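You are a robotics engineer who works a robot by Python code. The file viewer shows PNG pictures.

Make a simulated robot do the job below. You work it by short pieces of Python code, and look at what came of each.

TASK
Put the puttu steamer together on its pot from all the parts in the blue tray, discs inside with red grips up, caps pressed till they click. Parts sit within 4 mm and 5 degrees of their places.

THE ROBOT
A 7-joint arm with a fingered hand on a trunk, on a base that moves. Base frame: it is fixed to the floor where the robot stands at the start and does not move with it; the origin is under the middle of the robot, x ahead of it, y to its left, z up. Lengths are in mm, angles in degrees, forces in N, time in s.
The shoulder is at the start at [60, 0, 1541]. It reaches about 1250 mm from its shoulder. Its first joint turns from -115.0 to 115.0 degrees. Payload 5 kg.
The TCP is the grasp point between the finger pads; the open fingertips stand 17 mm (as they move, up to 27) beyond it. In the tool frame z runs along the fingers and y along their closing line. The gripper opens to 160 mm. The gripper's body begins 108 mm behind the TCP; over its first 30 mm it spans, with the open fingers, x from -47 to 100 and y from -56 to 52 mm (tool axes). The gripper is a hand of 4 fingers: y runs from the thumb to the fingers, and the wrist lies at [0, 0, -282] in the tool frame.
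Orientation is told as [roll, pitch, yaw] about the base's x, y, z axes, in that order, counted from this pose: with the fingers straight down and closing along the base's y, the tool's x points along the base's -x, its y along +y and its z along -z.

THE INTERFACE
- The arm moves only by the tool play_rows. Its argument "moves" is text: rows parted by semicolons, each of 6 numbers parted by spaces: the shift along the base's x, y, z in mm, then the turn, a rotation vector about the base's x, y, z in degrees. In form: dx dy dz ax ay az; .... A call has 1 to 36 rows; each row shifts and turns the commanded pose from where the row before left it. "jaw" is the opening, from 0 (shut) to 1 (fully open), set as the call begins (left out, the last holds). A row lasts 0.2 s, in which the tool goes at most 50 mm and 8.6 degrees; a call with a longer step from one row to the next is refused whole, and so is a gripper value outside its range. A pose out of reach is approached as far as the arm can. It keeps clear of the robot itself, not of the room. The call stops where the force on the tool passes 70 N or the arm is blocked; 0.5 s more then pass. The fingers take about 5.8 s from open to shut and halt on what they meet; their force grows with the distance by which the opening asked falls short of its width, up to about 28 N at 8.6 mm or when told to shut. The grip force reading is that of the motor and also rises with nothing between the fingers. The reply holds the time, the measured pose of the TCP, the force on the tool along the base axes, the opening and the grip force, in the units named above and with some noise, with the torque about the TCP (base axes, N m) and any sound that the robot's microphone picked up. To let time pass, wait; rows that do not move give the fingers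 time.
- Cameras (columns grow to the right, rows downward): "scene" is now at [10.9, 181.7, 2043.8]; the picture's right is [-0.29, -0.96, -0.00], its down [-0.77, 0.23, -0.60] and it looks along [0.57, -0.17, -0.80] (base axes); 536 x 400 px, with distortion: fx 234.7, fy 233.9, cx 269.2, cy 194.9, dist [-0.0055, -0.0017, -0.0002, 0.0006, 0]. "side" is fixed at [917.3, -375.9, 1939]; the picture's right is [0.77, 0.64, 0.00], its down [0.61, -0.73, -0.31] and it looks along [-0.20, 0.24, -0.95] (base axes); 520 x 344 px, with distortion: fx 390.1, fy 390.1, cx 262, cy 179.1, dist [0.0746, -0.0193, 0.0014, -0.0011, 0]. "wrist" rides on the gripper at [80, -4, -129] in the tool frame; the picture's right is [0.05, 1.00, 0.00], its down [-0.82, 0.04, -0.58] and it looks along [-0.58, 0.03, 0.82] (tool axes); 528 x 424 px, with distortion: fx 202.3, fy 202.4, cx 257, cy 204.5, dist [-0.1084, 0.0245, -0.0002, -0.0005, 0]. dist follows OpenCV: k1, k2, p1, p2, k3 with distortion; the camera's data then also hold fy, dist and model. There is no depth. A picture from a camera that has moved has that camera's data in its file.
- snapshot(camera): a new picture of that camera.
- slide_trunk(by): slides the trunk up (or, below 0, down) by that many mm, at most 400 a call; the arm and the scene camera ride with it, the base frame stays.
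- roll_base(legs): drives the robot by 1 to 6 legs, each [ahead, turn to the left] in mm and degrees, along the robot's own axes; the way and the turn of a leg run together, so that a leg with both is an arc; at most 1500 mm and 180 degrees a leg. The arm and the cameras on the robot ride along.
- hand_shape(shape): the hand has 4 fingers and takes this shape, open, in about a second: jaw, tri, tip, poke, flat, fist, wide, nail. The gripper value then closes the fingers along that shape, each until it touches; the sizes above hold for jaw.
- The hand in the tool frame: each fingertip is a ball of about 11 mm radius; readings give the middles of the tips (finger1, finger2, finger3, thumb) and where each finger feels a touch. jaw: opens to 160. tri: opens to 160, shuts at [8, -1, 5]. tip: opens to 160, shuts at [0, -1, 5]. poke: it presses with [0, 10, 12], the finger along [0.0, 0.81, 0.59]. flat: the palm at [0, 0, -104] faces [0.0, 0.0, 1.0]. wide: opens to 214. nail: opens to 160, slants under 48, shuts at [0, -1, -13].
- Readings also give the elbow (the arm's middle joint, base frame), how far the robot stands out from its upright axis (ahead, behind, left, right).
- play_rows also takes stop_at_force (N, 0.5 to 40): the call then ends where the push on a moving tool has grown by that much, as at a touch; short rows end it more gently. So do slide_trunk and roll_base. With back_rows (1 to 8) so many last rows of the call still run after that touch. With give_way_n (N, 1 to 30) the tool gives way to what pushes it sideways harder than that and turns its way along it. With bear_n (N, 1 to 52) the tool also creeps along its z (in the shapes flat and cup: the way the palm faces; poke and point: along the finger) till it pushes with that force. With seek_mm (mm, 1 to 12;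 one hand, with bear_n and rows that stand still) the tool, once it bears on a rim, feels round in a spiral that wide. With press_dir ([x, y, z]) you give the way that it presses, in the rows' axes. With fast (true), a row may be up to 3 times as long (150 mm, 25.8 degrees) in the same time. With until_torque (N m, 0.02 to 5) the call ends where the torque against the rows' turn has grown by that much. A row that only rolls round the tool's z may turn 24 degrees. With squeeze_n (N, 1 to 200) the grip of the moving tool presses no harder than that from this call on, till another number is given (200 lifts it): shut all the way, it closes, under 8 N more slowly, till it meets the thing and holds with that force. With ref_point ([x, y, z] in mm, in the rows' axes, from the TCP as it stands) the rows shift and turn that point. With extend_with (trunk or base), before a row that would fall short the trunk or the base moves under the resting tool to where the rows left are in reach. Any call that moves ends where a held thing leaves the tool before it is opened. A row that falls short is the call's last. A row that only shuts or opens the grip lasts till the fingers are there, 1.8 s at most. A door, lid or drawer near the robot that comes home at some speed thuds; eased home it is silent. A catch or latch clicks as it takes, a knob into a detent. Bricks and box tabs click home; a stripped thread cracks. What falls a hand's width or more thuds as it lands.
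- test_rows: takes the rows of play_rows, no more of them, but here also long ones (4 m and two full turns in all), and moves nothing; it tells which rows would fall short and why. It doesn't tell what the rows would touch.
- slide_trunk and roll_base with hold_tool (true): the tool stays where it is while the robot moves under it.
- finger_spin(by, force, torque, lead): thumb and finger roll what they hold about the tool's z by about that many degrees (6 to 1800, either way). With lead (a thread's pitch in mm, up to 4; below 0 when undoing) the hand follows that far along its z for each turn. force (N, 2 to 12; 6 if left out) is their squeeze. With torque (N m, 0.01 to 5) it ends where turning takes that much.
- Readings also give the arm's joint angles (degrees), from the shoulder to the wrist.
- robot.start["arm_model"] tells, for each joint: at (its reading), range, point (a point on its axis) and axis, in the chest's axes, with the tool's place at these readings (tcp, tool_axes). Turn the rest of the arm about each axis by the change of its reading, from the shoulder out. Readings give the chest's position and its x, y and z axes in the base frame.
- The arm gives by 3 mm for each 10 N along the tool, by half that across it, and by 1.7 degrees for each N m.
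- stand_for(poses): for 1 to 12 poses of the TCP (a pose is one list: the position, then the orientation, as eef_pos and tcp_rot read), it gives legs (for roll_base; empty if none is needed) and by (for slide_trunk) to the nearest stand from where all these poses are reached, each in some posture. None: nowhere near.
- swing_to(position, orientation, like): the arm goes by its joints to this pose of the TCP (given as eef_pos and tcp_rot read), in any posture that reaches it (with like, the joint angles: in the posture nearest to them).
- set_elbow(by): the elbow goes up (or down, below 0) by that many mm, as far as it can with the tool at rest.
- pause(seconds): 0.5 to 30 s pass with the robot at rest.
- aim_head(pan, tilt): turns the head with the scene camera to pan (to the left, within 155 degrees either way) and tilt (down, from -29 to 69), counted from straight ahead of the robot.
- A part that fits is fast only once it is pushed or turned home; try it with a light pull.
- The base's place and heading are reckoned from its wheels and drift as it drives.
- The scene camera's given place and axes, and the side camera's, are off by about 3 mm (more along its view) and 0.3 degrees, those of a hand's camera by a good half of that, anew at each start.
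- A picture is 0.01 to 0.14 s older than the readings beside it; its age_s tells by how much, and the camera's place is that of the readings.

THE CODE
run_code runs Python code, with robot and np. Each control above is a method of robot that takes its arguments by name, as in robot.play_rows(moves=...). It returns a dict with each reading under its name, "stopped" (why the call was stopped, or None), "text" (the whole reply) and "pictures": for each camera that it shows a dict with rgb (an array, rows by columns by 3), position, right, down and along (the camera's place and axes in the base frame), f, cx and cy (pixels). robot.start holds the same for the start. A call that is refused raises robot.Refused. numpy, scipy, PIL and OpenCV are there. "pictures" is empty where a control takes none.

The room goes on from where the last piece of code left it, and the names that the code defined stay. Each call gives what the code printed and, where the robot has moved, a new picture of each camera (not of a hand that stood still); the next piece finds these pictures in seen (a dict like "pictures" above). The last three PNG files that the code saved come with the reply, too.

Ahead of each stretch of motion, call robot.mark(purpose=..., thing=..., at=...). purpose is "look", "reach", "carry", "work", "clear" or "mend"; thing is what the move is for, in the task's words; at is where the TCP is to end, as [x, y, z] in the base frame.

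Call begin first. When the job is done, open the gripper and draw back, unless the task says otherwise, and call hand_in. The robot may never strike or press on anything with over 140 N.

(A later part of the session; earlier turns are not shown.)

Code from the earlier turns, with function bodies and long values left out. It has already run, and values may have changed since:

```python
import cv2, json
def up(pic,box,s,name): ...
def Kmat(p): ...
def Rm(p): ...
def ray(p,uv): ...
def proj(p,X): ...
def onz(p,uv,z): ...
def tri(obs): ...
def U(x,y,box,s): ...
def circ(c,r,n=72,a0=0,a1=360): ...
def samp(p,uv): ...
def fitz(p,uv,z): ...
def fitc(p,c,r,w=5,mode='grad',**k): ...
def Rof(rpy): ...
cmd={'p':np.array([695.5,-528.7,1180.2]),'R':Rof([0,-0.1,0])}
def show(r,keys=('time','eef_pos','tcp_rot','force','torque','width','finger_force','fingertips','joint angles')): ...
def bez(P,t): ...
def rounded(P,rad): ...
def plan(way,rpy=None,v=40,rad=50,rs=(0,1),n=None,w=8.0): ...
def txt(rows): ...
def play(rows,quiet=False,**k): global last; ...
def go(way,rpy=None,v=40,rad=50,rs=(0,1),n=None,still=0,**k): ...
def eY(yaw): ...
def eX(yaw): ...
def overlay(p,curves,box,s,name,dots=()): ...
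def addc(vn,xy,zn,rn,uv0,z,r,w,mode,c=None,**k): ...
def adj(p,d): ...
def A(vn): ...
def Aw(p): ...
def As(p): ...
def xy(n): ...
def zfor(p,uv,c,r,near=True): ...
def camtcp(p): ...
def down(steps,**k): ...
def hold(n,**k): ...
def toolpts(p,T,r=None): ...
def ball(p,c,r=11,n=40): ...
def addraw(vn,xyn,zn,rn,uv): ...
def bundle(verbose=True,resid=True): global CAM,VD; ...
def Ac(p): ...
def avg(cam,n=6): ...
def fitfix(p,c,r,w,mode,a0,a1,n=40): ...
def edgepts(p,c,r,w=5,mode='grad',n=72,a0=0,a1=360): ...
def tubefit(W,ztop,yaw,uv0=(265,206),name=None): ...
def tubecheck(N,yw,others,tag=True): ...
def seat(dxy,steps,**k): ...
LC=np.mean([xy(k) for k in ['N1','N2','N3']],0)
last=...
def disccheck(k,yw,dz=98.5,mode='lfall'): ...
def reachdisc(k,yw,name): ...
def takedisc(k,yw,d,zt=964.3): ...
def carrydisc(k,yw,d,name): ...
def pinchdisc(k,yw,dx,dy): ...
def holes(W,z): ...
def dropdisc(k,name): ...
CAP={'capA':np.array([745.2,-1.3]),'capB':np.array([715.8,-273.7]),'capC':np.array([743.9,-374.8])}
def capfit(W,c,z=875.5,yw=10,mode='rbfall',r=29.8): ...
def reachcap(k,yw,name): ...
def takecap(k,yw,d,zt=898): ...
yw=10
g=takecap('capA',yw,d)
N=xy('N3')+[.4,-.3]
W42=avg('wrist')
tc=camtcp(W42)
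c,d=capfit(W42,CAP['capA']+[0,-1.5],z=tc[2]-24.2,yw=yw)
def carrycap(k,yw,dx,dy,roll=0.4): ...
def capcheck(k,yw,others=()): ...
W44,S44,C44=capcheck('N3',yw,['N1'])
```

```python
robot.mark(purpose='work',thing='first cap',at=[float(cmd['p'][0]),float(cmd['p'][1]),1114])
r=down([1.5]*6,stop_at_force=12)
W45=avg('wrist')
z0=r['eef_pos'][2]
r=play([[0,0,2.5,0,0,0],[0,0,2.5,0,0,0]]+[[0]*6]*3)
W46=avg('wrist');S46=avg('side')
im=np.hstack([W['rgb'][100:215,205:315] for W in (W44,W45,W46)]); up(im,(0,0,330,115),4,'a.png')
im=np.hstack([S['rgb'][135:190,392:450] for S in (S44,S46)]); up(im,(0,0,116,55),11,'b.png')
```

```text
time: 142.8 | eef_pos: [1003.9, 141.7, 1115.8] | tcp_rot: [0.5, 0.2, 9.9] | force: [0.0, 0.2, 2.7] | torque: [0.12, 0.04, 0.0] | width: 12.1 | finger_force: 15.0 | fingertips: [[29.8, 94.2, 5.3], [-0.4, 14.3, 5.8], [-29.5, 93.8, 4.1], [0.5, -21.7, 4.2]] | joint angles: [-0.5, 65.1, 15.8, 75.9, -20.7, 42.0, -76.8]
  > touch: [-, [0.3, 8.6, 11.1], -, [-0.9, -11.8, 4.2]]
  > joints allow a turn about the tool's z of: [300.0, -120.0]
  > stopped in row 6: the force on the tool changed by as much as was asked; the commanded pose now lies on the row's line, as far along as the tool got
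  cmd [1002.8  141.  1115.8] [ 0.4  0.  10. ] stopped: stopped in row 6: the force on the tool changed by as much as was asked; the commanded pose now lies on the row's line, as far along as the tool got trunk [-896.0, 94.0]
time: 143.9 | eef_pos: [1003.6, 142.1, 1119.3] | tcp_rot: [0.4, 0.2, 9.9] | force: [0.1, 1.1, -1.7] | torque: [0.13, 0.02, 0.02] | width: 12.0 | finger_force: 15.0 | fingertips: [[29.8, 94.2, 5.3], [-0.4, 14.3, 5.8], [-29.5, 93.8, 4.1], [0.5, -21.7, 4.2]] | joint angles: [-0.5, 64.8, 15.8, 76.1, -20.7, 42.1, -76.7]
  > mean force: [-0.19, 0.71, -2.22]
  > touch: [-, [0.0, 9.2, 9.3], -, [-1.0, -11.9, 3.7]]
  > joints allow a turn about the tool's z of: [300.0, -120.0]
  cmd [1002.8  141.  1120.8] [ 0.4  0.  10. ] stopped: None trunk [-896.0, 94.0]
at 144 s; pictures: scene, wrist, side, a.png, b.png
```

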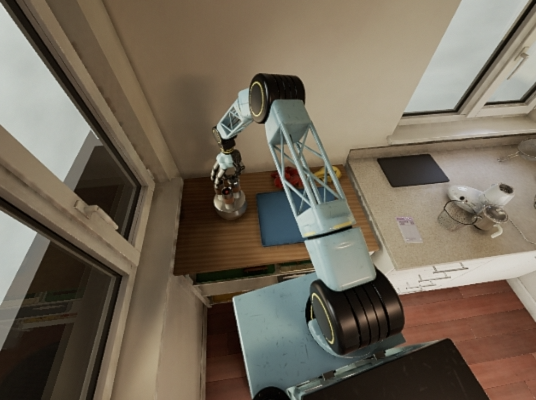

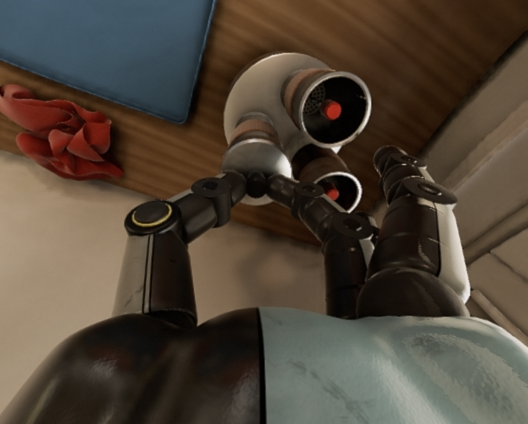

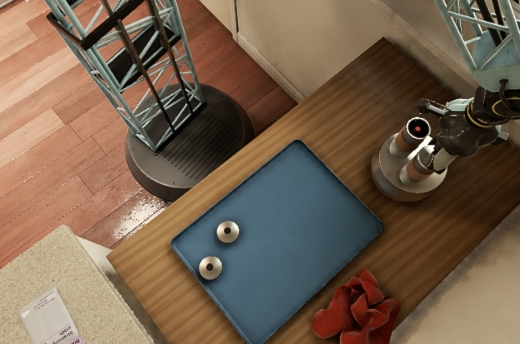

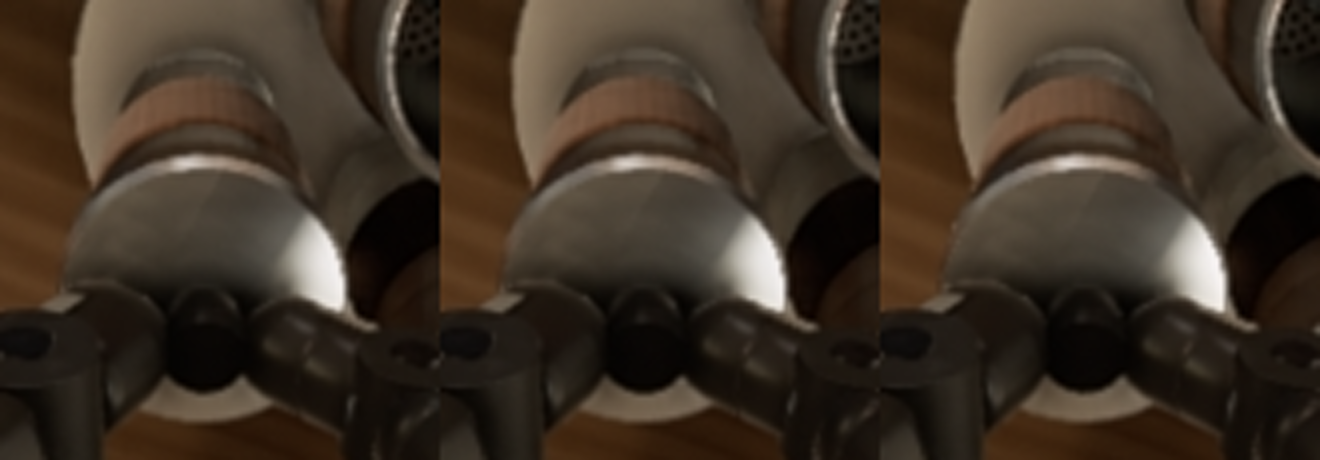

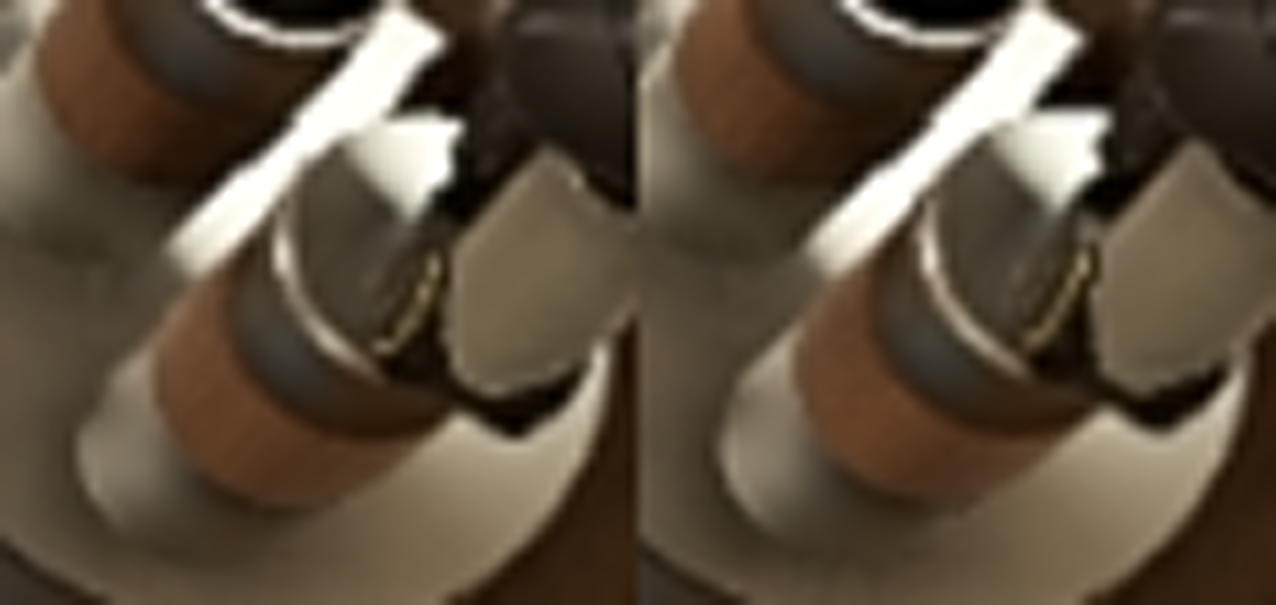

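```python
r=down([2,2,1.5,1.5,1.5],stop_at_force=4)
robot.mark(purpose='clear',thing='first cap',at=[float(cmd['p'][0]),float(cmd['p'][1]),1145])
r=play([[0]*6,[0]*6,[0,0,1,0,0,0]],jaw=34/160)
if r['width']>26 and r['eef_pos'][2]<1119:
    W47,c,d=reachcap('capB',10,'second cap')
    S47=avg('side'); overlay(As(S47),[circ([*xy('N3'),1091.5],30.2,50),circ([*xy('N3'),1112.5],9,20),circ([*xy('N3'),957.5],28.1,50)],(385,100,480,190),9,'b.png')
```

```text
time: 145.6 | eef_pos: [1002.8, 142.5, 1115.1] | tcp_rot: [0.4, 0.2, 9.9] | force: [-0.9, 0.5, 1.5] | torque: [0.14, 0.02, -0.02] | width: 12.0 | finger_force: 14.6 | fingertips: [[29.8, 94.2, 5.3], [-0.4, 14.3, 5.8], [-29.5, 93.8, 4.1], [0.5, -21.7, 4.2]] | joint angles: [-0.6, 65.0, 15.8, 76.0, -20.8, 41.9, -76.7]
  > touch: [-, [0.3, 8.8, 9.5], -, [-1.2, -11.1, 3.3]]
  > joints allow a turn about the tool's z of: [300.0, -120.0]
  > stopped in row 5: the force on the tool changed by as much as was asked; the commanded pose now lies on the row's line, as far along as the tool got
  cmd [1002.8  141.  1115.1] [ 0.4  0.  10. ] stopped: stopped in row 5: the force on the tool changed by as much as was asked; the commanded pose now lies on the row's line, as far along as the tool got trunk [-896.0, 94.0]
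time: 147.7 | eef_pos: [1002.8, 141.7, 1115.7] | tcp_rot: [0.4, 0.2, 9.9] | force: [0.3, -0.2, 0.1] | torque: [0.02, -0.01, 0.01] | width: 32.2 | finger_force: 0.1 | fingertips: [[29.7, 123.5, -12.8], [-1.0, 27.8, 7.7], [-30.4, 124.9, -15.2], [-0.3, -29.5, 4.5]] | joint angles: [-0.5, 65.0, 15.8, 76.1, -20.8, 41.9, -76.7]
  > joints allow a turn about the tool's z of: [300.0, -120.0]
  cmd [1002.8  141.  1116.1] [ 0.4  0.  10. ] stopped: None trunk [-896.0, 94.0]
time: 151.6 | eef_pos: [716.1, -273.6, 926.8] | tcp_rot: [0.2, 0.4, 9.9] | force: [0.1, 0.0, -0.6] | torque: [0.03, 0.01, 0.02] | width: 32.2 | finger_force: 0.1 | fingertips: [[30.2, 122.2, -12.7], [-1.0, 27.8, 7.7], [-30.4, 124.9, -15.2], [-0.3, -29.5, 4.5]] | joint angles: [32.7, 71.0, 4.2, 104.0, -36.4, 6.8, -94.9]
  > joints allow a turn about the tool's z of: [360.0, -110.0]
  cmd [ 716.4 -274.5  927. ] [ 0.  0. 10.] stopped: None trunk [-896.0, 94.0]
cap [ 716.6 -272.   875.5] r 30.14 0.01 camtcp [ 717.3 -273.6  925. ] tool 0.36 1.68
at 152 s; pictures: scene, wrist, side, a.png, b.png
```

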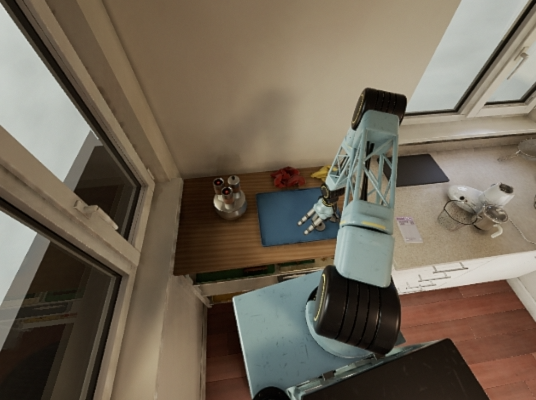

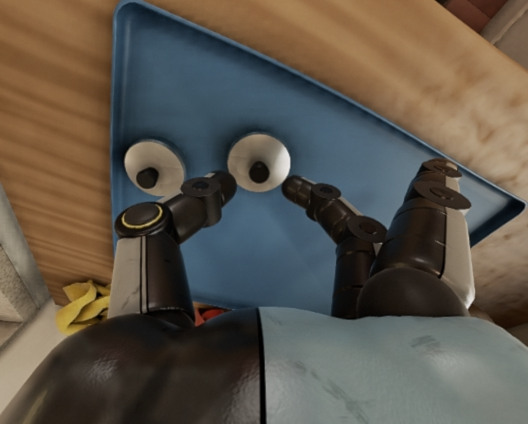

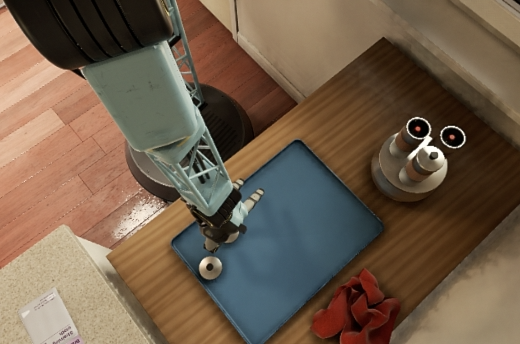

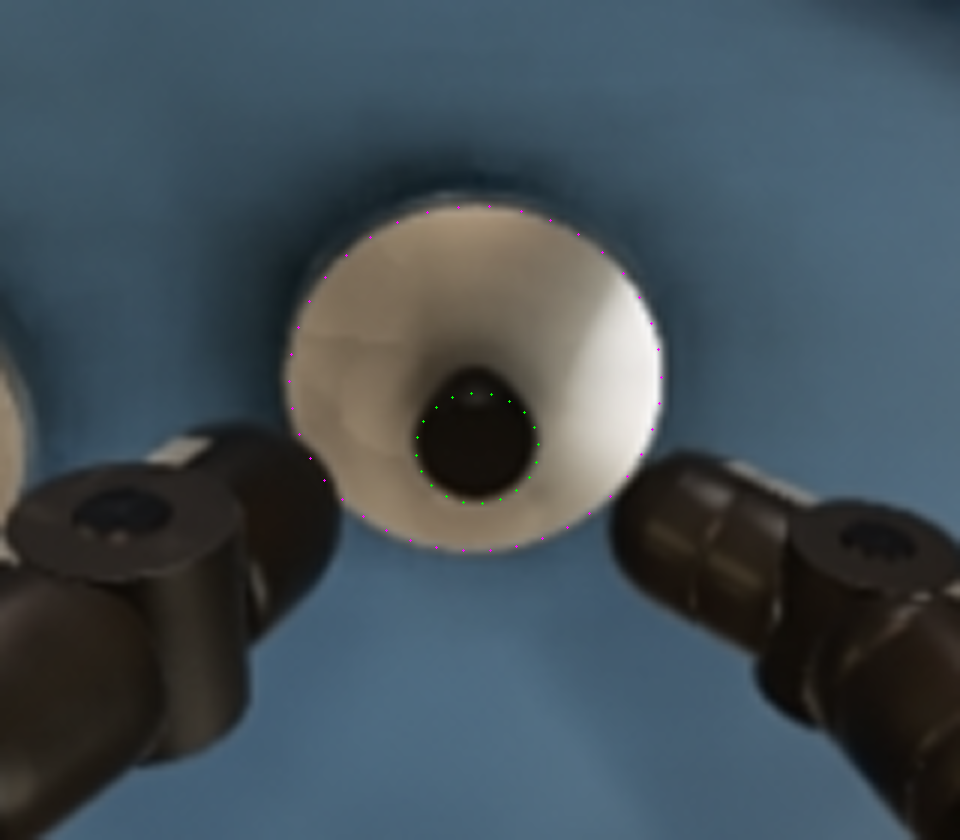

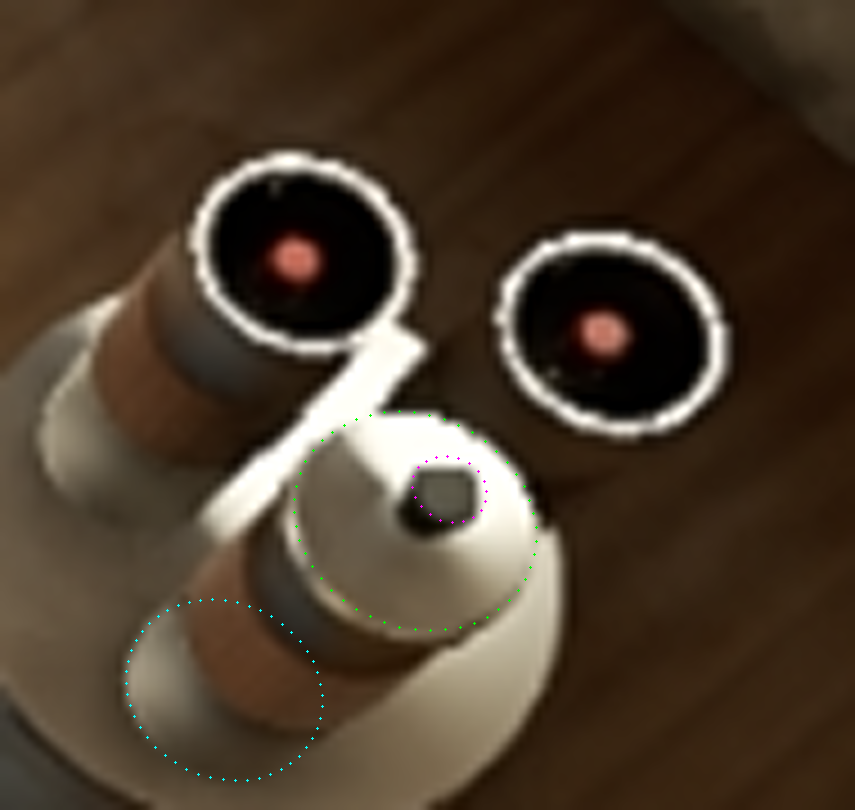

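```python
def carrycap(k,yw,dx,dy,name,roll=0.4):
    T=np.array([*(xy(k)+[.3,.2]),1130])-dx*eX(yw)-dy*eY(yw)
    robot.mark(purpose='carry',thing=name,at=[float(T[0]),float(T[1]),1115])
    p0=cmd['p'].copy(); u=(T-p0)*[1,1,0]; u/=np.linalg.norm(u); q=T-u*240
    cmd['p']=p0+[0,0,3]; rows=plan([[*p0[:2],970],[q[0],q[1],1170],[T[0],T[1],1175],T],[roll,0,yw],v=40,rad=[45,80,35]); cmd['p']=p0
    return play(np.vstack([[[0,0,3,0,0,0]],rows,np.zeros((2,6))]))
g=takecap('capB',yw,d,zt=898.3)
if g is not None and last['finger_force']>12 and abs(g[2]@eX(yw)-1)<1.5 and abs(g[2]@eY(yw)+1)<2.5:
    dx,dy=g[2]@eX(yw),g[2]@eY(yw); print(dx,dy,g[2][2])
    carrycap('N2',yw,dx,dy,'second cap')
    W48,S48,C48=capcheck('N2',yw,['N1'])
    im=np.hstack([W['rgb'][125:215,205:305] for W in (g[0],W48)]); up(im,(0,0,200,90),6,'c.png')
```

```text
cap [ 715.6 -272.1  875.5] r 30.12 0.01 camtcp [ 715.8 -273.2  897.9] tool -0.04 1.1
[715.6, -273.1, 898.6] [0.6, 0.6, 0.1] None
time: 155.2 | eef_pos: [714.6, -274.4, 901.1] | tcp_rot: [0.5, 0.3, 9.8] | force: [-0.1, 0.4, 4.6] | torque: [0.13, 0.0, -0.02] | width: 13.2 | finger_force: 15.4 | fingertips: [[29.6, 109.8, -2.9], [0.0, 12.1, 5.7], [-29.6, 112.2, -4.4], [-0.2, -24.4, 4.0]] | joint angles: [32.5, 73.9, 3.8, 101.7, -36.7, 6.1, -94.7]
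  > mean force: [0.03, 0.7, 2.87]
  > touch: [-, [-0.1, 6.0, 9.7], -, [1.4, -14.4, 2.7]]
  > joints allow a turn about the tool's z of: [360.0, -110.0]
  cmd [ 716.3 -273.9  898.3] [ 0.  0. 10.] stopped: None trunk [-896.0, 94.0]
cap [ 717.4 -277.9  875.5] r 30.49 0.12 camtcp [ 715.9 -274.1  900.7] tool -0.87 -3.96
at 155 s; pictures: scene, wrist, side, c.png
```

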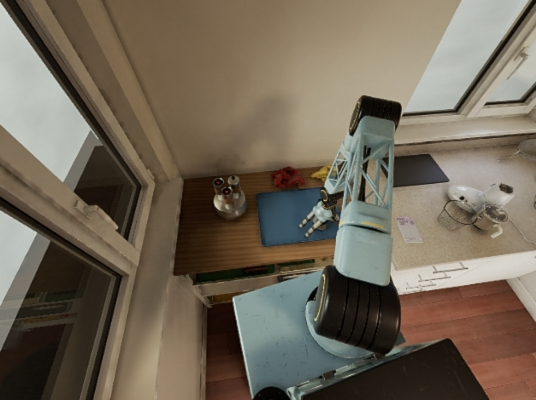

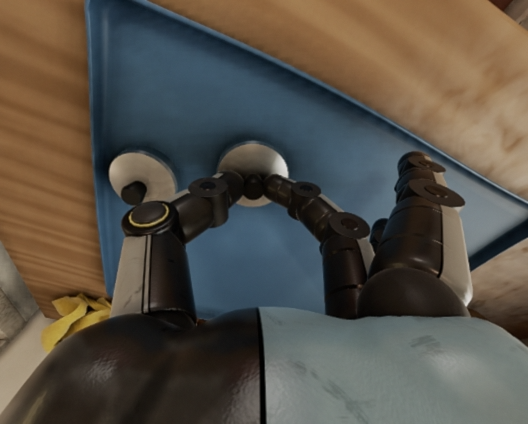

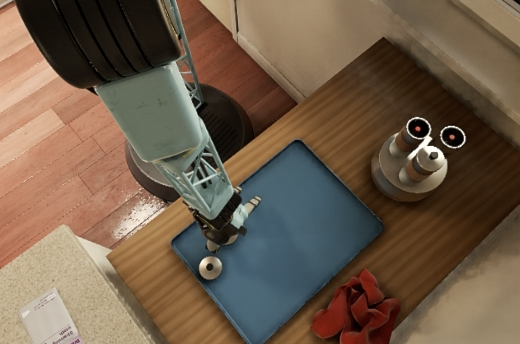

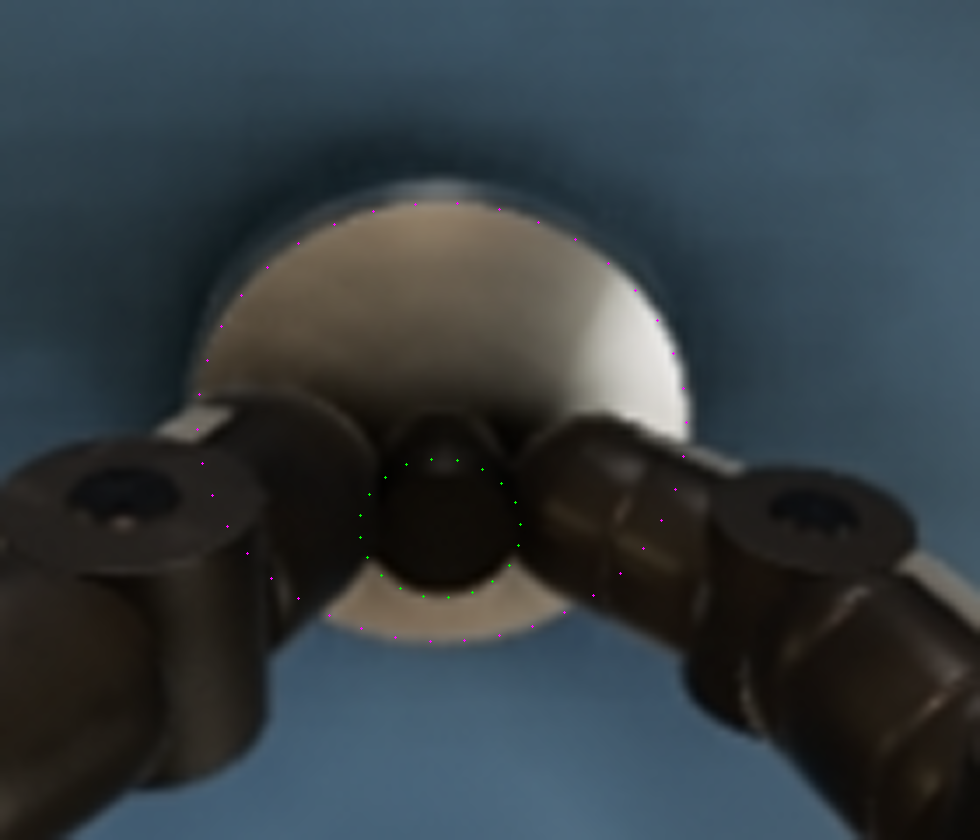

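```python
def inhand(Wa,Wb):
    out=[]
    for (x0,y0,x1,y1) in [(240,190,270,203),(245,170,265,182)]:
        f=lambda W:cv2.resize(np.log(W['rgbf'].sum(2)+30).astype(np.float32),None,fx=4,fy=4,interpolation=cv2.INTER_CUBIC)
        a=f(Wa)[y0*4:y1*4,x0*4:x1*4]; b=f(Wb)[(y0-6)*4:(y1+6)*4,(x0-6)*4:(x1+6)*4]
        m=cv2.matchTemplate(b,a,cv2.TM_CCOEFF_NORMED); _,v,_,l=cv2.minMaxLoc(m); out.append([l[0]/4-6,l[1]/4-6,round(v,2)])
    print('in-hand shift px',out); return np.array(out)
def carrycap(k,yw,g,name,roll=0.4):
    dx,dy=g[2]@eX(yw),g[2]@eY(yw)
    T=np.array([*(xy(k)+[.3,.2]),1131])-dx*eX(yw)-dy*eY(yw)
    robot.mark(purpose='carry',thing=name,at=[float(T[0]),float(T[1]),1116])
    r=play([[0,0,3,0,0,0],[0,0,8,0,0,0]])
    s=inhand(g[0],avg('wrist',3))
    if abs(s[0,:2]).max()>2 or r['finger_force']<12: return False
    p0=cmd['p'].copy(); u=(T-p0)*[1,1,0]; u/=np.linalg.norm(u); q=T-u*240
    rows=plan([[*p0[:2],970],[q[0],q[1],1170],[T[0],T[1],1176],T],[roll,0,yw],v=40,rad=[45,80,35])
    play(np.vstack([rows,np.zeros((2,6))])); return True
def capcheck(k,yw,g,others=()):
    W=avg('wrist');S=avg('side');tc=camtcp(W);p=Aw(W)
    c=tc+g[2]; inhand(g[0],W); print('camtcp',tc,'cap - N',c[:2]-xy(k),'shoulder z',round(c[2],1))
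    for j in others: q=fitc(p,[*xy(j),1086.5],24.3,3,'lrise'); print(j,q[0][:2]-xy(j),float(q[1]),float(q[2]))
    a=yw+180; print('band',fitfix(p,[*xy(k),1049],28.1,3,'hrise',a-55,a+55)[0][:2]-xy(k),'lid',fitfix(p,[*LC,956],89,3,'grad',200,265)[0][:2]-LC)
    cs=[circ([*xy(k),c[2]],30.2,50),circ([*xy(k),c[2]-11],31,50),circ([*xy(k),1049],28.1,50)]
    overlay(p,cs,(190,100,330,235),7,'a.png');overlay(As(S),cs,(385,100,480,190),10,'b.png')
    return W,S
if carrycap('N2',yw,g,'second cap'):
    W48,S48=capcheck('N2',yw,g,['N1'])
```

```text
time: 156.1 | eef_pos: [716.1, -273.6, 911.2] | tcp_rot: [0.1, 0.4, 9.9] | force: [-0.6, 0.3, -0.5] | torque: [0.03, -0.01, -0.01] | width: 12.9 | finger_force: 14.8 | fingertips: [[30.2, 99.9, 2.9], [0.0, 12.1, 5.7], [-29.3, 101.4, 1.6], [0.6, -22.4, 4.0]] | joint angles: [32.2, 72.7, 3.7, 102.8, -36.6, 6.1, -94.5]
  > touch: [-, [-0.8, 6.3, 7.1], -, [1.3, -14.0, 4.2]]
  > joints allow a turn about the tool's z of: [360.0, -110.0]
  cmd [ 716.3 -273.9  909.3] [ 0.  0. 10.] stopped: None trunk [-896.0, 94.0]
in-hand shift px [[0.5, 0.0, 1.0], [0.5, 0.0, 0.98]]
time: 161.2 | eef_pos: [1012.8, 221.2, 1130.0] | tcp_rot: [0.5, 0.3, 9.9] | force: [-0.2, 0.2, 0.4] | torque: [0.0, 0.04, 0.05] | width: 12.8 | finger_force: 14.9 | fingertips: [[30.2, 99.9, 2.9], [0.0, 12.1, 5.7], [-29.8, 96.3, 3.7], [0.6, -22.4, 4.0]] | joint angles: [-6.5, 66.1, 15.6, 70.7, -19.2, 45.8, -73.1]
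  > mean force: [-0.01, 0.38, -0.66]
  > touch: [-, [-0.6, 6.1, 7.3], -, [0.1, -14.9, 4.8]]
  > joints allow a turn about the tool's z of: [290.0, -120.0]
  cmd [1010.6  222.1 1131. ] [ 0.4  0.  10. ] stopped: None trunk [-896.0, 94.0]
in-hand shift px [[0.75, 0.0, 0.96], [0.5, 0.0, 0.9]]
camtcp [1012.5  221.6 1129.1] cap - N [ 2.2 -0.3] shoulder z 1103.9
N1 [1.7 0.9] 24.38 0.1
band [1.6 0.1] lid [1.2 0.5]
at 161 s; pictures: scene, wrist, side, a.png, b.png
```

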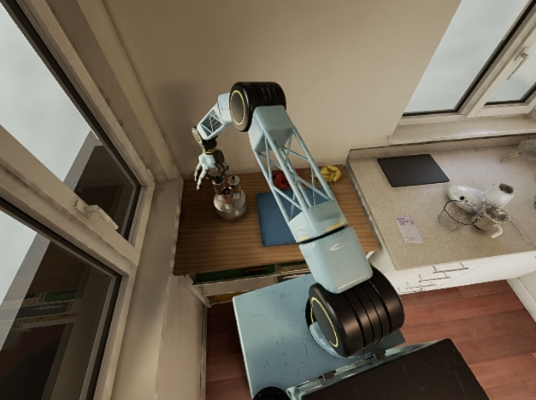

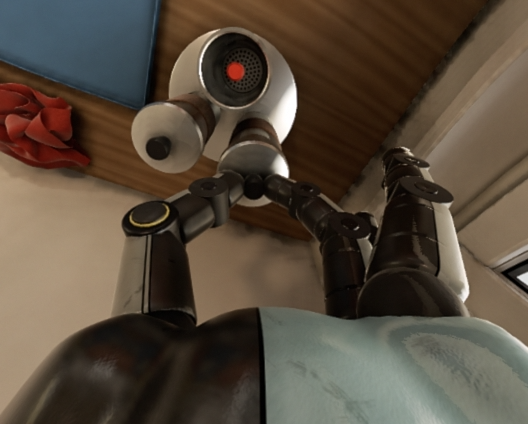

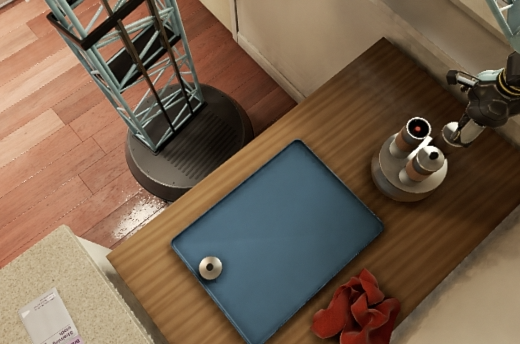

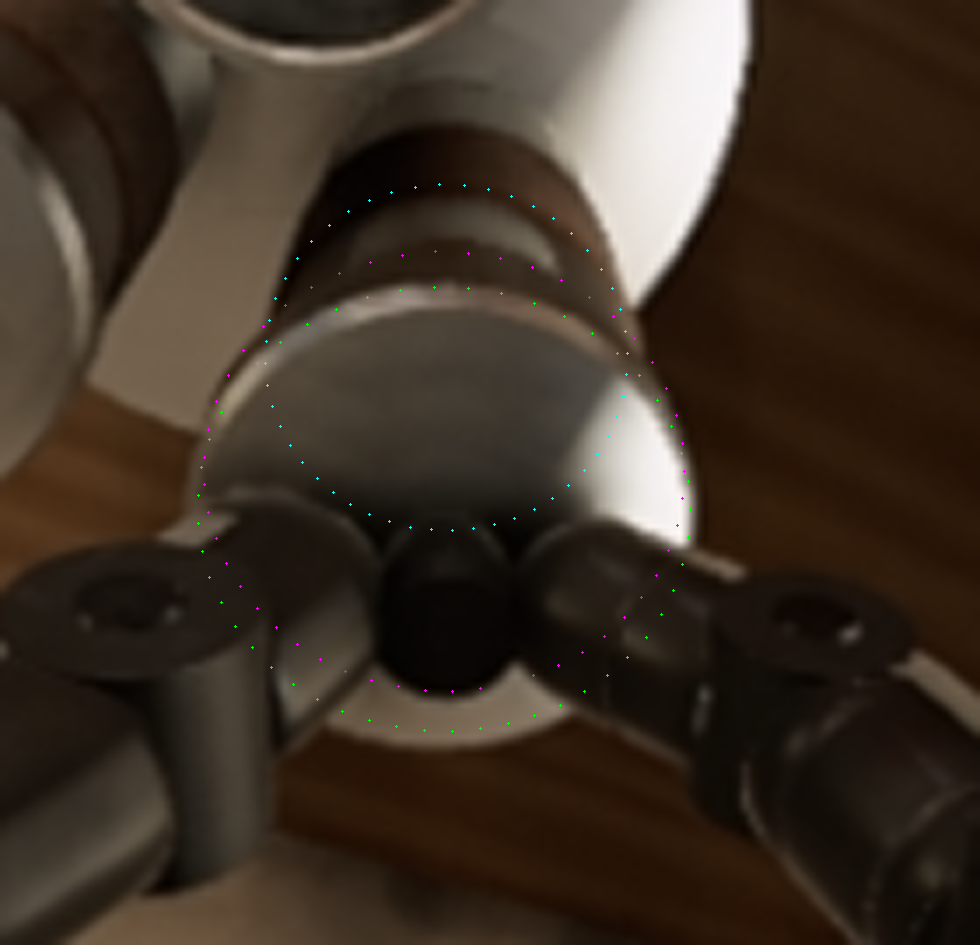

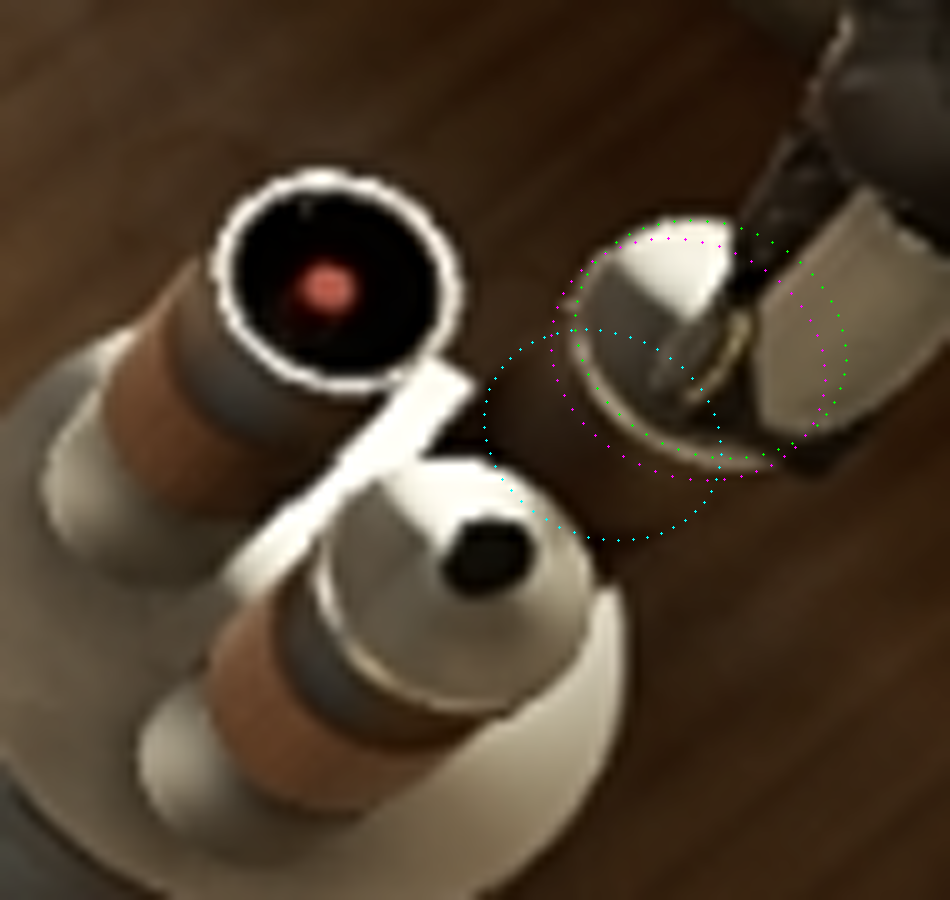

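```python
def presscap(dxy,name):
    robot.mark(purpose='work',thing=name,at=[float(cmd['p'][0]+dxy[0]),float(cmd['p'][1]+dxy[1]),1116])
    return seat(dxy,[2.5,2.5,2]+[1.5]*13,stop_at_force=11)
r=presscap([-.7,.3],'second cap')
W49,S49=capcheck('N2',yw,g,['N1'])
```

```text
time: 164.7 | eef_pos: [1010.8, 223.2, 1115.0] | tcp_rot: [0.9, 0.1, 9.9] | force: [0.0, 1.1, 4.1] | torque: [0.19, 0.01, -0.01] | width: 12.9 | finger_force: 15.3 | fingertips: [[30.2, 99.9, 2.9], [0.0, 12.1, 5.7], [-29.8, 96.3, 3.7], [0.6, -22.4, 4.0]] | joint angles: [-6.6, 67.3, 15.6, 70.5, -19.3, 44.6, -73.0]
  > touch: [-, [-1.5, 7.2, 12.1], -, [1.7, -14.6, 3.9]]
  > joints allow a turn about the tool's z of: [290.0, -120.0]
  > heard: snap
  > stopped in row 15: the force on the tool changed by as much as was asked; the commanded pose now lies on the row's line, as far along as the tool got
  cmd [1009.9  222.4 1115. ] [ 0.4  0.  10. ] stopped: stopped in row 15: the force on the tool changed by as much as was asked; the commanded pose now lies on the row's line, as far along as the tool got trunk [-896.0, 94.0]
in-hand shift px [[0.5, 0.0, 0.97], [0.25, 0.0, 0.92]]
camtcp [1011.5  222.1 1114.4] cap - N [1.2 0.2] shoulder z 1089.2
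N1 [ 2.2 -0.8] 24.45 0.1
band [ 1.4 -0.8] lid [ 1.7 -1.2]
at 165 s; pictures: scene, wrist, side, a.png, b.png
```

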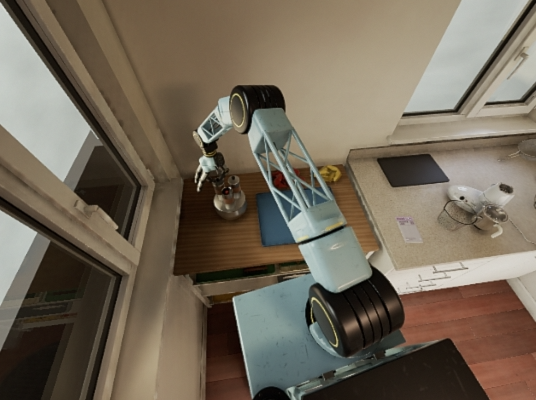

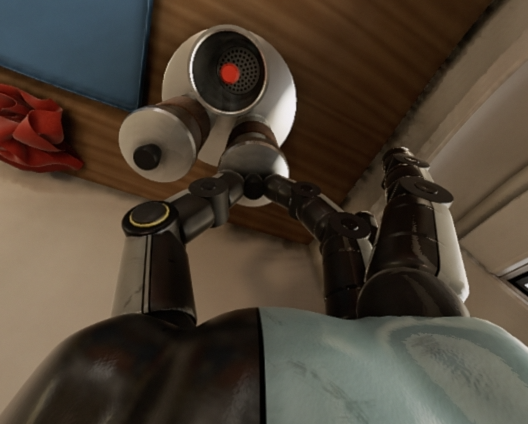

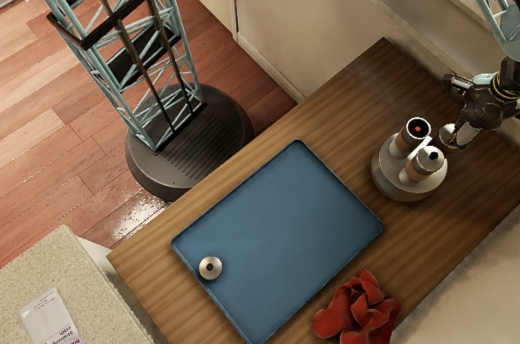

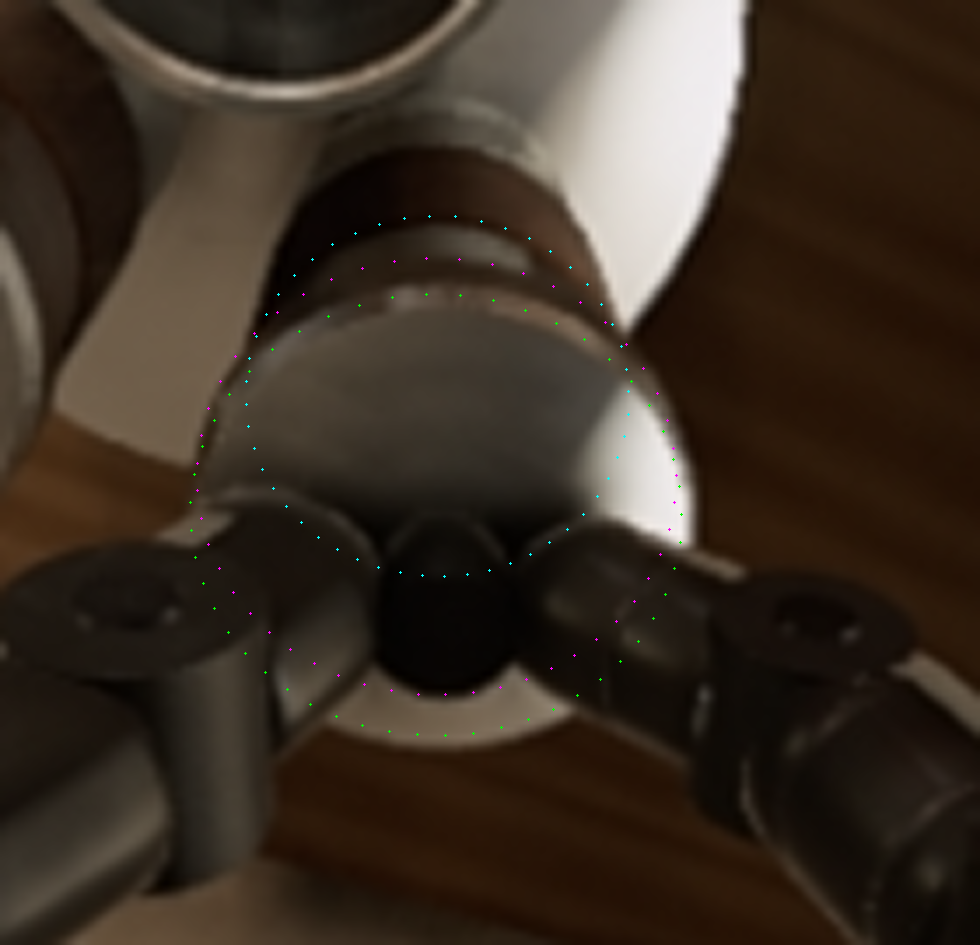

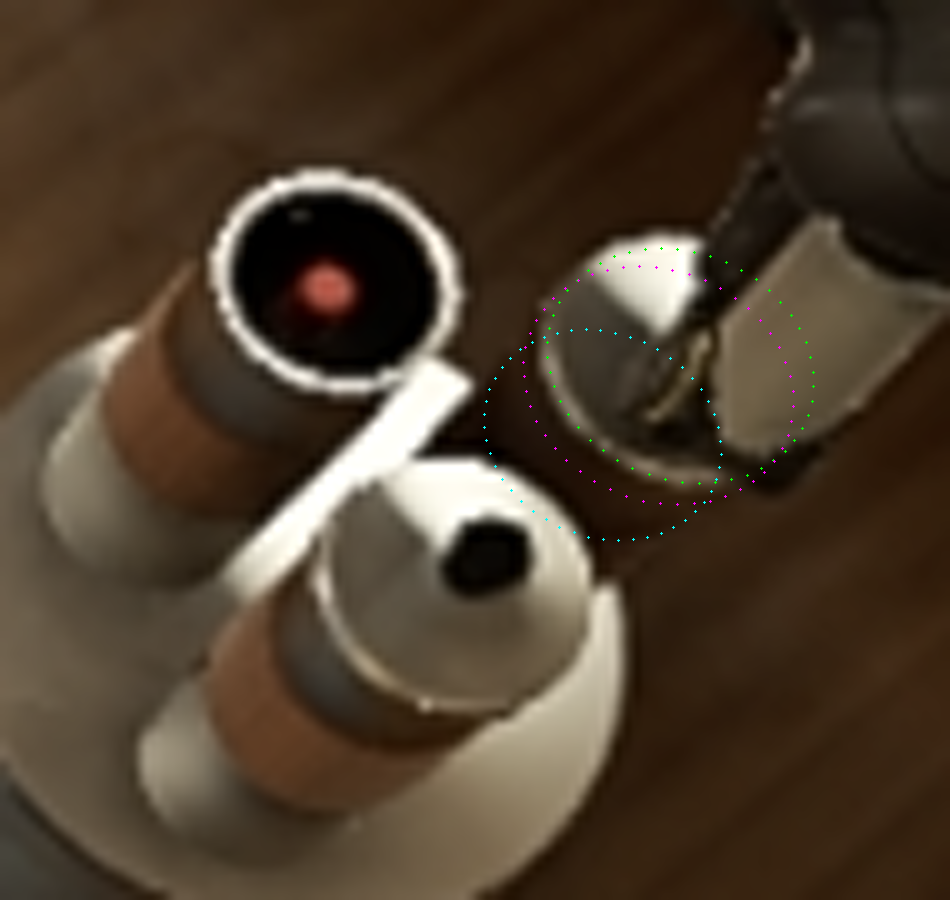

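```python
def pullcheck(name):
    r=play([[0,0,2.5,0,0,0],[0,0,2.5,0,0,0]]+[[0]*6]*3)
    if r['mean force'][2]>-1.4 or 'heard' in r['text']: return False
    r=down([2,2,1.5,1.5,1.5],stop_at_force=3.5)
    if r['eef_pos'][2]>1118.5: return False
    robot.mark(purpose='clear',thing=name,at=[float(cmd['p'][0]),float(cmd['p'][1]),1145])
    r=play([[0]*6,[0]*6,[0,0,1,0,0,0]],jaw=34/160)
    return r['width']>26
if pullcheck('second cap'):
    W50,c,d=reachcap('capC',10,'third cap')
    S50=avg('side'); overlay(As(S50),[circ([*xy(k),z],q,40) for k in ['N2','N3'] for z,q in [(1091,30.2),(1111,9)]],(385,100,480,190),9,'b.png')
```

```text
time: 165.7 | eef_pos: [1009.7, 221.8, 1118.6] | tcp_rot: [0.9, 0.2, 9.9] | force: [-0.6, -0.1, -2.1] | torque: [0.09, 0.04, 0.01] | width: 12.8 | finger_force: 15.4 | fingertips: [[30.2, 99.9, 2.9], [0.0, 12.1, 5.7], [-29.8, 96.3, 3.7], [0.6, -22.4, 4.0]] | joint angles: [-6.5, 66.9, 15.7, 70.8, -19.3, 44.8, -73.1]
  > mean force: [-0.17, 1.09, -1.92]
  > touch: [-, [-1.1, 6.2, 9.4], -, [1.2, -13.4, 4.0]]
  > joints allow a turn about the tool's z of: [290.0, -120.0]
  cmd [1009.9  222.4 1120. ] [ 0.4  0.  10. ] stopped: None trunk [-896.0, 94.0]
time: 167.3 | eef_pos: [1010.5, 221.9, 1115.2] | tcp_rot: [0.9, 0.2, 9.8] | force: [0.6, 0.7, 0.5] | torque: [0.13, -0.06, 0.01] | width: 12.8 | finger_force: 15.5 | fingertips: [[30.2, 99.9, 2.9], [0.0, 12.1, 5.7], [-29.8, 96.3, 3.7], [0.6, -22.4, 4.0]] | joint angles: [-6.6, 67.2, 15.6, 70.5, -19.3, 44.7, -73.1]
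  > touch: [-, [-0.9, 7.2, 10.6], -, [0.9, -14.4, 3.6]]
  > joints allow a turn about the tool's z of: [290.0, -120.0]
  > stopped in row 5: the force on the tool changed by as much as was asked; the commanded pose now lies on the row's line, as far along as the tool got
  cmd [1009.9  222.4 1115.2] [ 0.4  0.  10. ] stopped: stopped in row 5: the force on the tool changed by as much as was asked; the commanded pose now lies on the row's line, as far along as the tool got trunk [-895.0, 95.0]
time: 169.6 | eef_pos: [1010.7, 221.9, 1115.7] | tcp_rot: [0.7, 0.0, 9.7] | force: [-0.3, 0.0, 0.4] | torque: [0.05, 0.02, 0.02] | width: 35.0 | finger_force: 0.1 | fingertips: [[30.4, 123.6, -14.8], [0.2, 27.4, 6.2], [-30.4, 123.9, -14.9], [0.0, -29.3, 3.7]] | joint angles: [-6.7, 67.2, 15.5, 70.5, -19.4, 44.8, -72.9]
  > joints allow a turn about the tool's z of: [290.0, -120.0]
  cmd [1009.9  222.4 1116.2] [ 0.4  0.  10. ] stopped: None trunk [-895.0, 95.0]
time: 174.0 | eef_pos: [745.2, -377.2, 926.4] | tcp_rot: [0.1, 0.1, 9.9] | force: [-0.1, -0.4, 1.0] | torque: [0.01, 0.0, 0.0] | width: 34.6 | finger_force: 0.0 | fingertips: [[30.4, 123.6, -14.8], [0.2, 27.4, 6.2], [-30.4, 123.9, -14.9], [0.0, -29.3, 3.7]] | joint angles: [43.4, 73.8, 9.8, 92.3, -34.1, 17.1, -107.6]
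  > joints allow a turn about the tool's z of: [360.0, -90.0]
  cmd [ 744.5 -375.6  927. ] [ 0.  0. 10.] stopped: None trunk [-895.0, 95.0]
cap [ 745.3 -373.6  875.5] r 30.22 0.12 camtcp [ 746.2 -376.3  926.2] tool 0.4 2.87
at 174 s; pictures: scene, wrist, side, a.png, b.png
```

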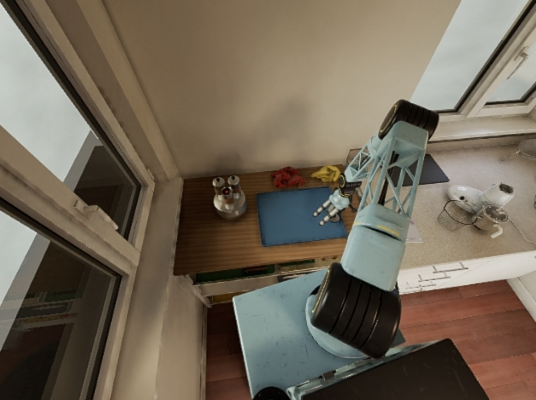

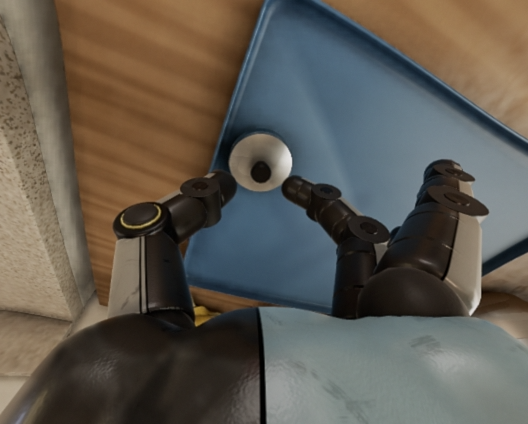

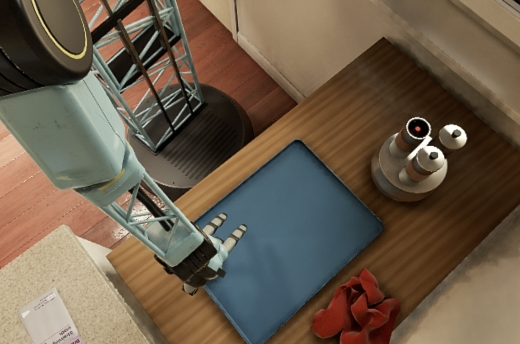

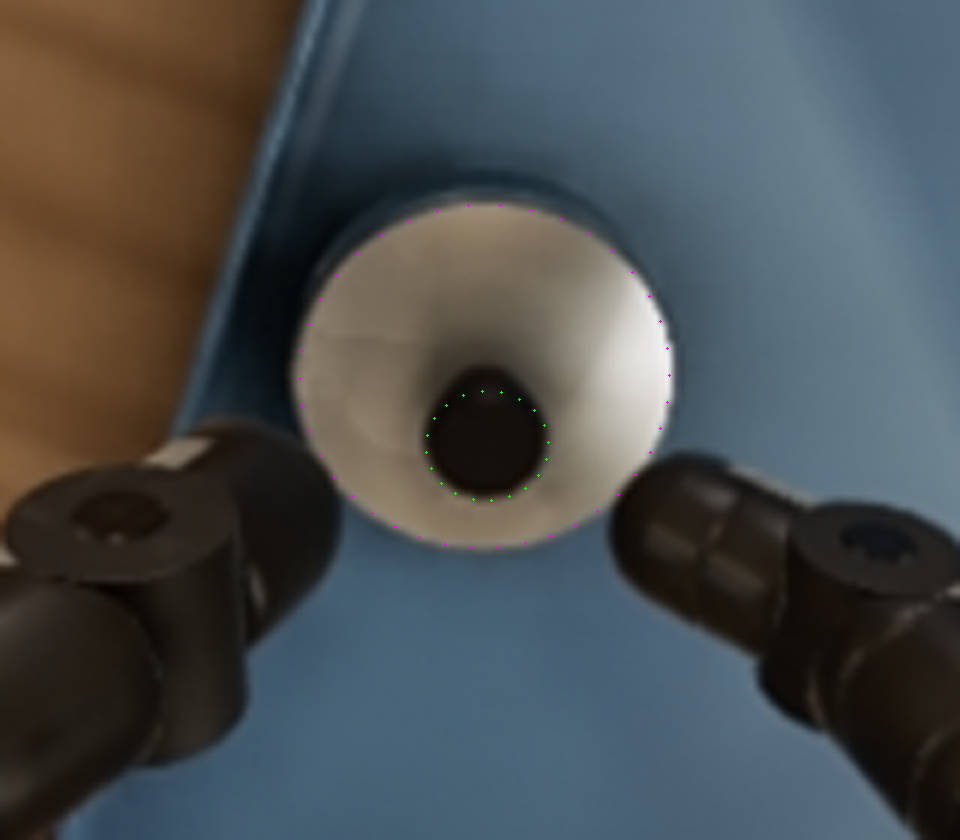

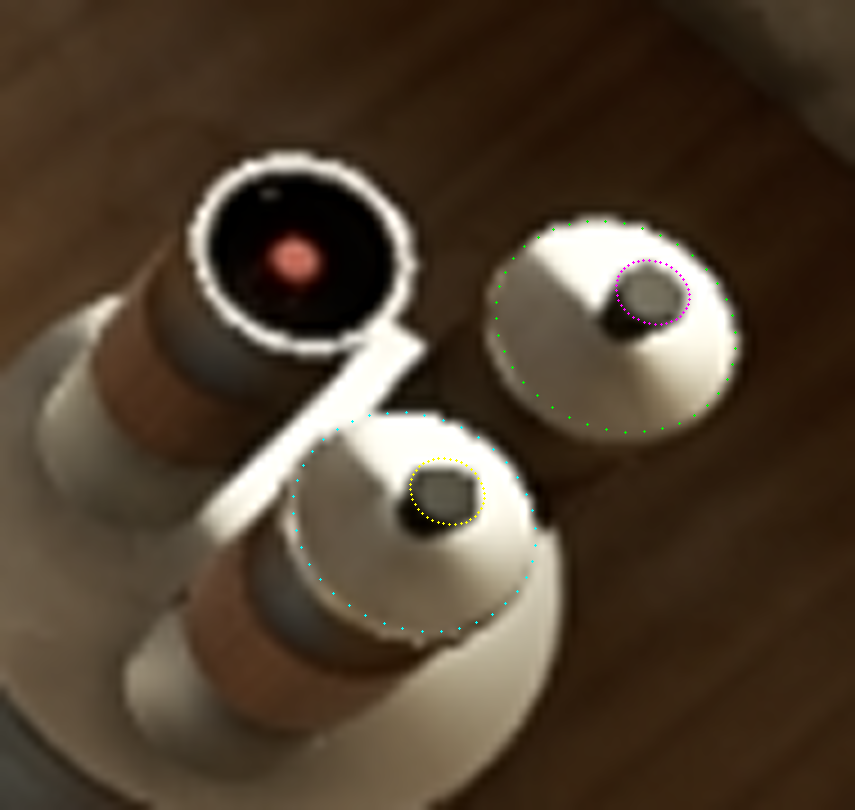

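```python
g=takecap('capC',yw,d,zt=899)
if g is not None and last['finger_force']>12 and abs(g[2]@eX(yw)-.3)<1.8 and abs(g[2]@eY(yw)+1.5)<3.2:
    if carrycap('N1',yw,g,'third cap'):
        W51,S51=capcheck('N1',yw,g,[])
```

```text
cap [ 744.5 -373.9  875.5] r 30.21 0.12 camtcp [ 745.7 -375.   898.4] tool 0.97 1.29
[745.2, -375.0, 898.9] [0.0, 0.1, 0.0] None
time: 177.7 | eef_pos: [744.9, -375.4, 900.2] | tcp_rot: [0.2, 0.0, 9.9] | force: [0.4, 0.6, 3.2] | torque: [0.11, 0.04, 0.02] | width: 12.9 | finger_force: 14.3 | fingertips: [[30.8, 107.3, -1.7], [-0.1, 11.7, 5.5], [-29.7, 108.9, -3.8], [0.2, -24.1, 3.8]] | joint angles: [43.0, 76.6, 9.5, 90.1, -34.4, 16.4, -107.4]
  > mean force: [-0.06, 0.6, 2.36]
  > touch: [-, [0.3, 6.3, 9.4], -, [0.6, -13.7, 4.2]]
  > joints allow a turn about the tool's z of: [360.0, -90.0]
  cmd [ 744.2 -374.1  899. ] [ 0.  0. 10.] stopped: None trunk [-895.0, 95.0]
cap [ 745.1 -377.9  875.5] r 30.22 0.01 camtcp [ 745.2 -374.1  899.9] tool 0.83 -3.71
time: 178.8 | eef_pos: [745.1, -374.0, 909.9] | tcp_rot: [0.0, 0.1, 9.9] | force: [0.5, -0.2, 0.1] | torque: [0.01, 0.04, 0.01] | width: 12.8 | finger_force: 14.5 | fingertips: [[30.6, 93.8, 4.1], [-0.1, 11.7, 5.5], [-29.8, 94.2, 5.9], [0.2, -24.1, 3.8]] | joint angles: [42.9, 75.5, 9.4, 91.1, -34.3, 16.4, -107.1]
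  > touch: [-, [0.3, 5.2, 7.1], -, [0.2, -13.7, 3.3]]
  > joints allow a turn about the tool's z of: [360.0, -90.0]
  cmd [ 744.2 -374.1  910. ] [ 0.  0. 10.] stopped: None trunk [-895.0, 95.0]
in-hand shift px [[0.25, 0.0, 1.0], [0.25, 0.0, 0.99]]
time: 183.4 | eef_pos: [939.5, 191.2, 1131.4] | tcp_rot: [0.4, -0.1, 9.9] | force: [-0.8, 1.0, 0.0] | torque: [0.05, 0.0, 0.01] | width: 12.9 | finger_force: 14.7 | fingertips: [[30.6, 93.8, 4.1], [-0.1, 11.7, 5.5], [-29.8, 94.2, 5.9], [0.1, -24.0, 4.5]] | joint angles: [-5.1, 59.1, 14.2, 87.3, -20.3, 36.0, -70.7]
  > mean force: [0.03, -0.2, -0.24]
  > touch: [-, [-0.3, 5.1, 6.7], -, [-0.4, -13.9, 3.8]]
  > joints allow a turn about the tool's z of: [300.0, -130.0]
  cmd [ 938.3  190.9 1131. ] [ 0.4  0.  10. ] stopped: None trunk [-895.0, 95.0]
in-hand shift px [[0.5, 0.0, 0.96], [0.0, -0.25, 0.84]]
camtcp [ 940.3  191.7 1130.8] cap - N [2.3 1. ] shoulder z 1106.4
band [ 0.2 -6.8] lid [0.3 1. ]
at 183 s; pictures: scene, wrist, side, c.png, a.png, b.png
```

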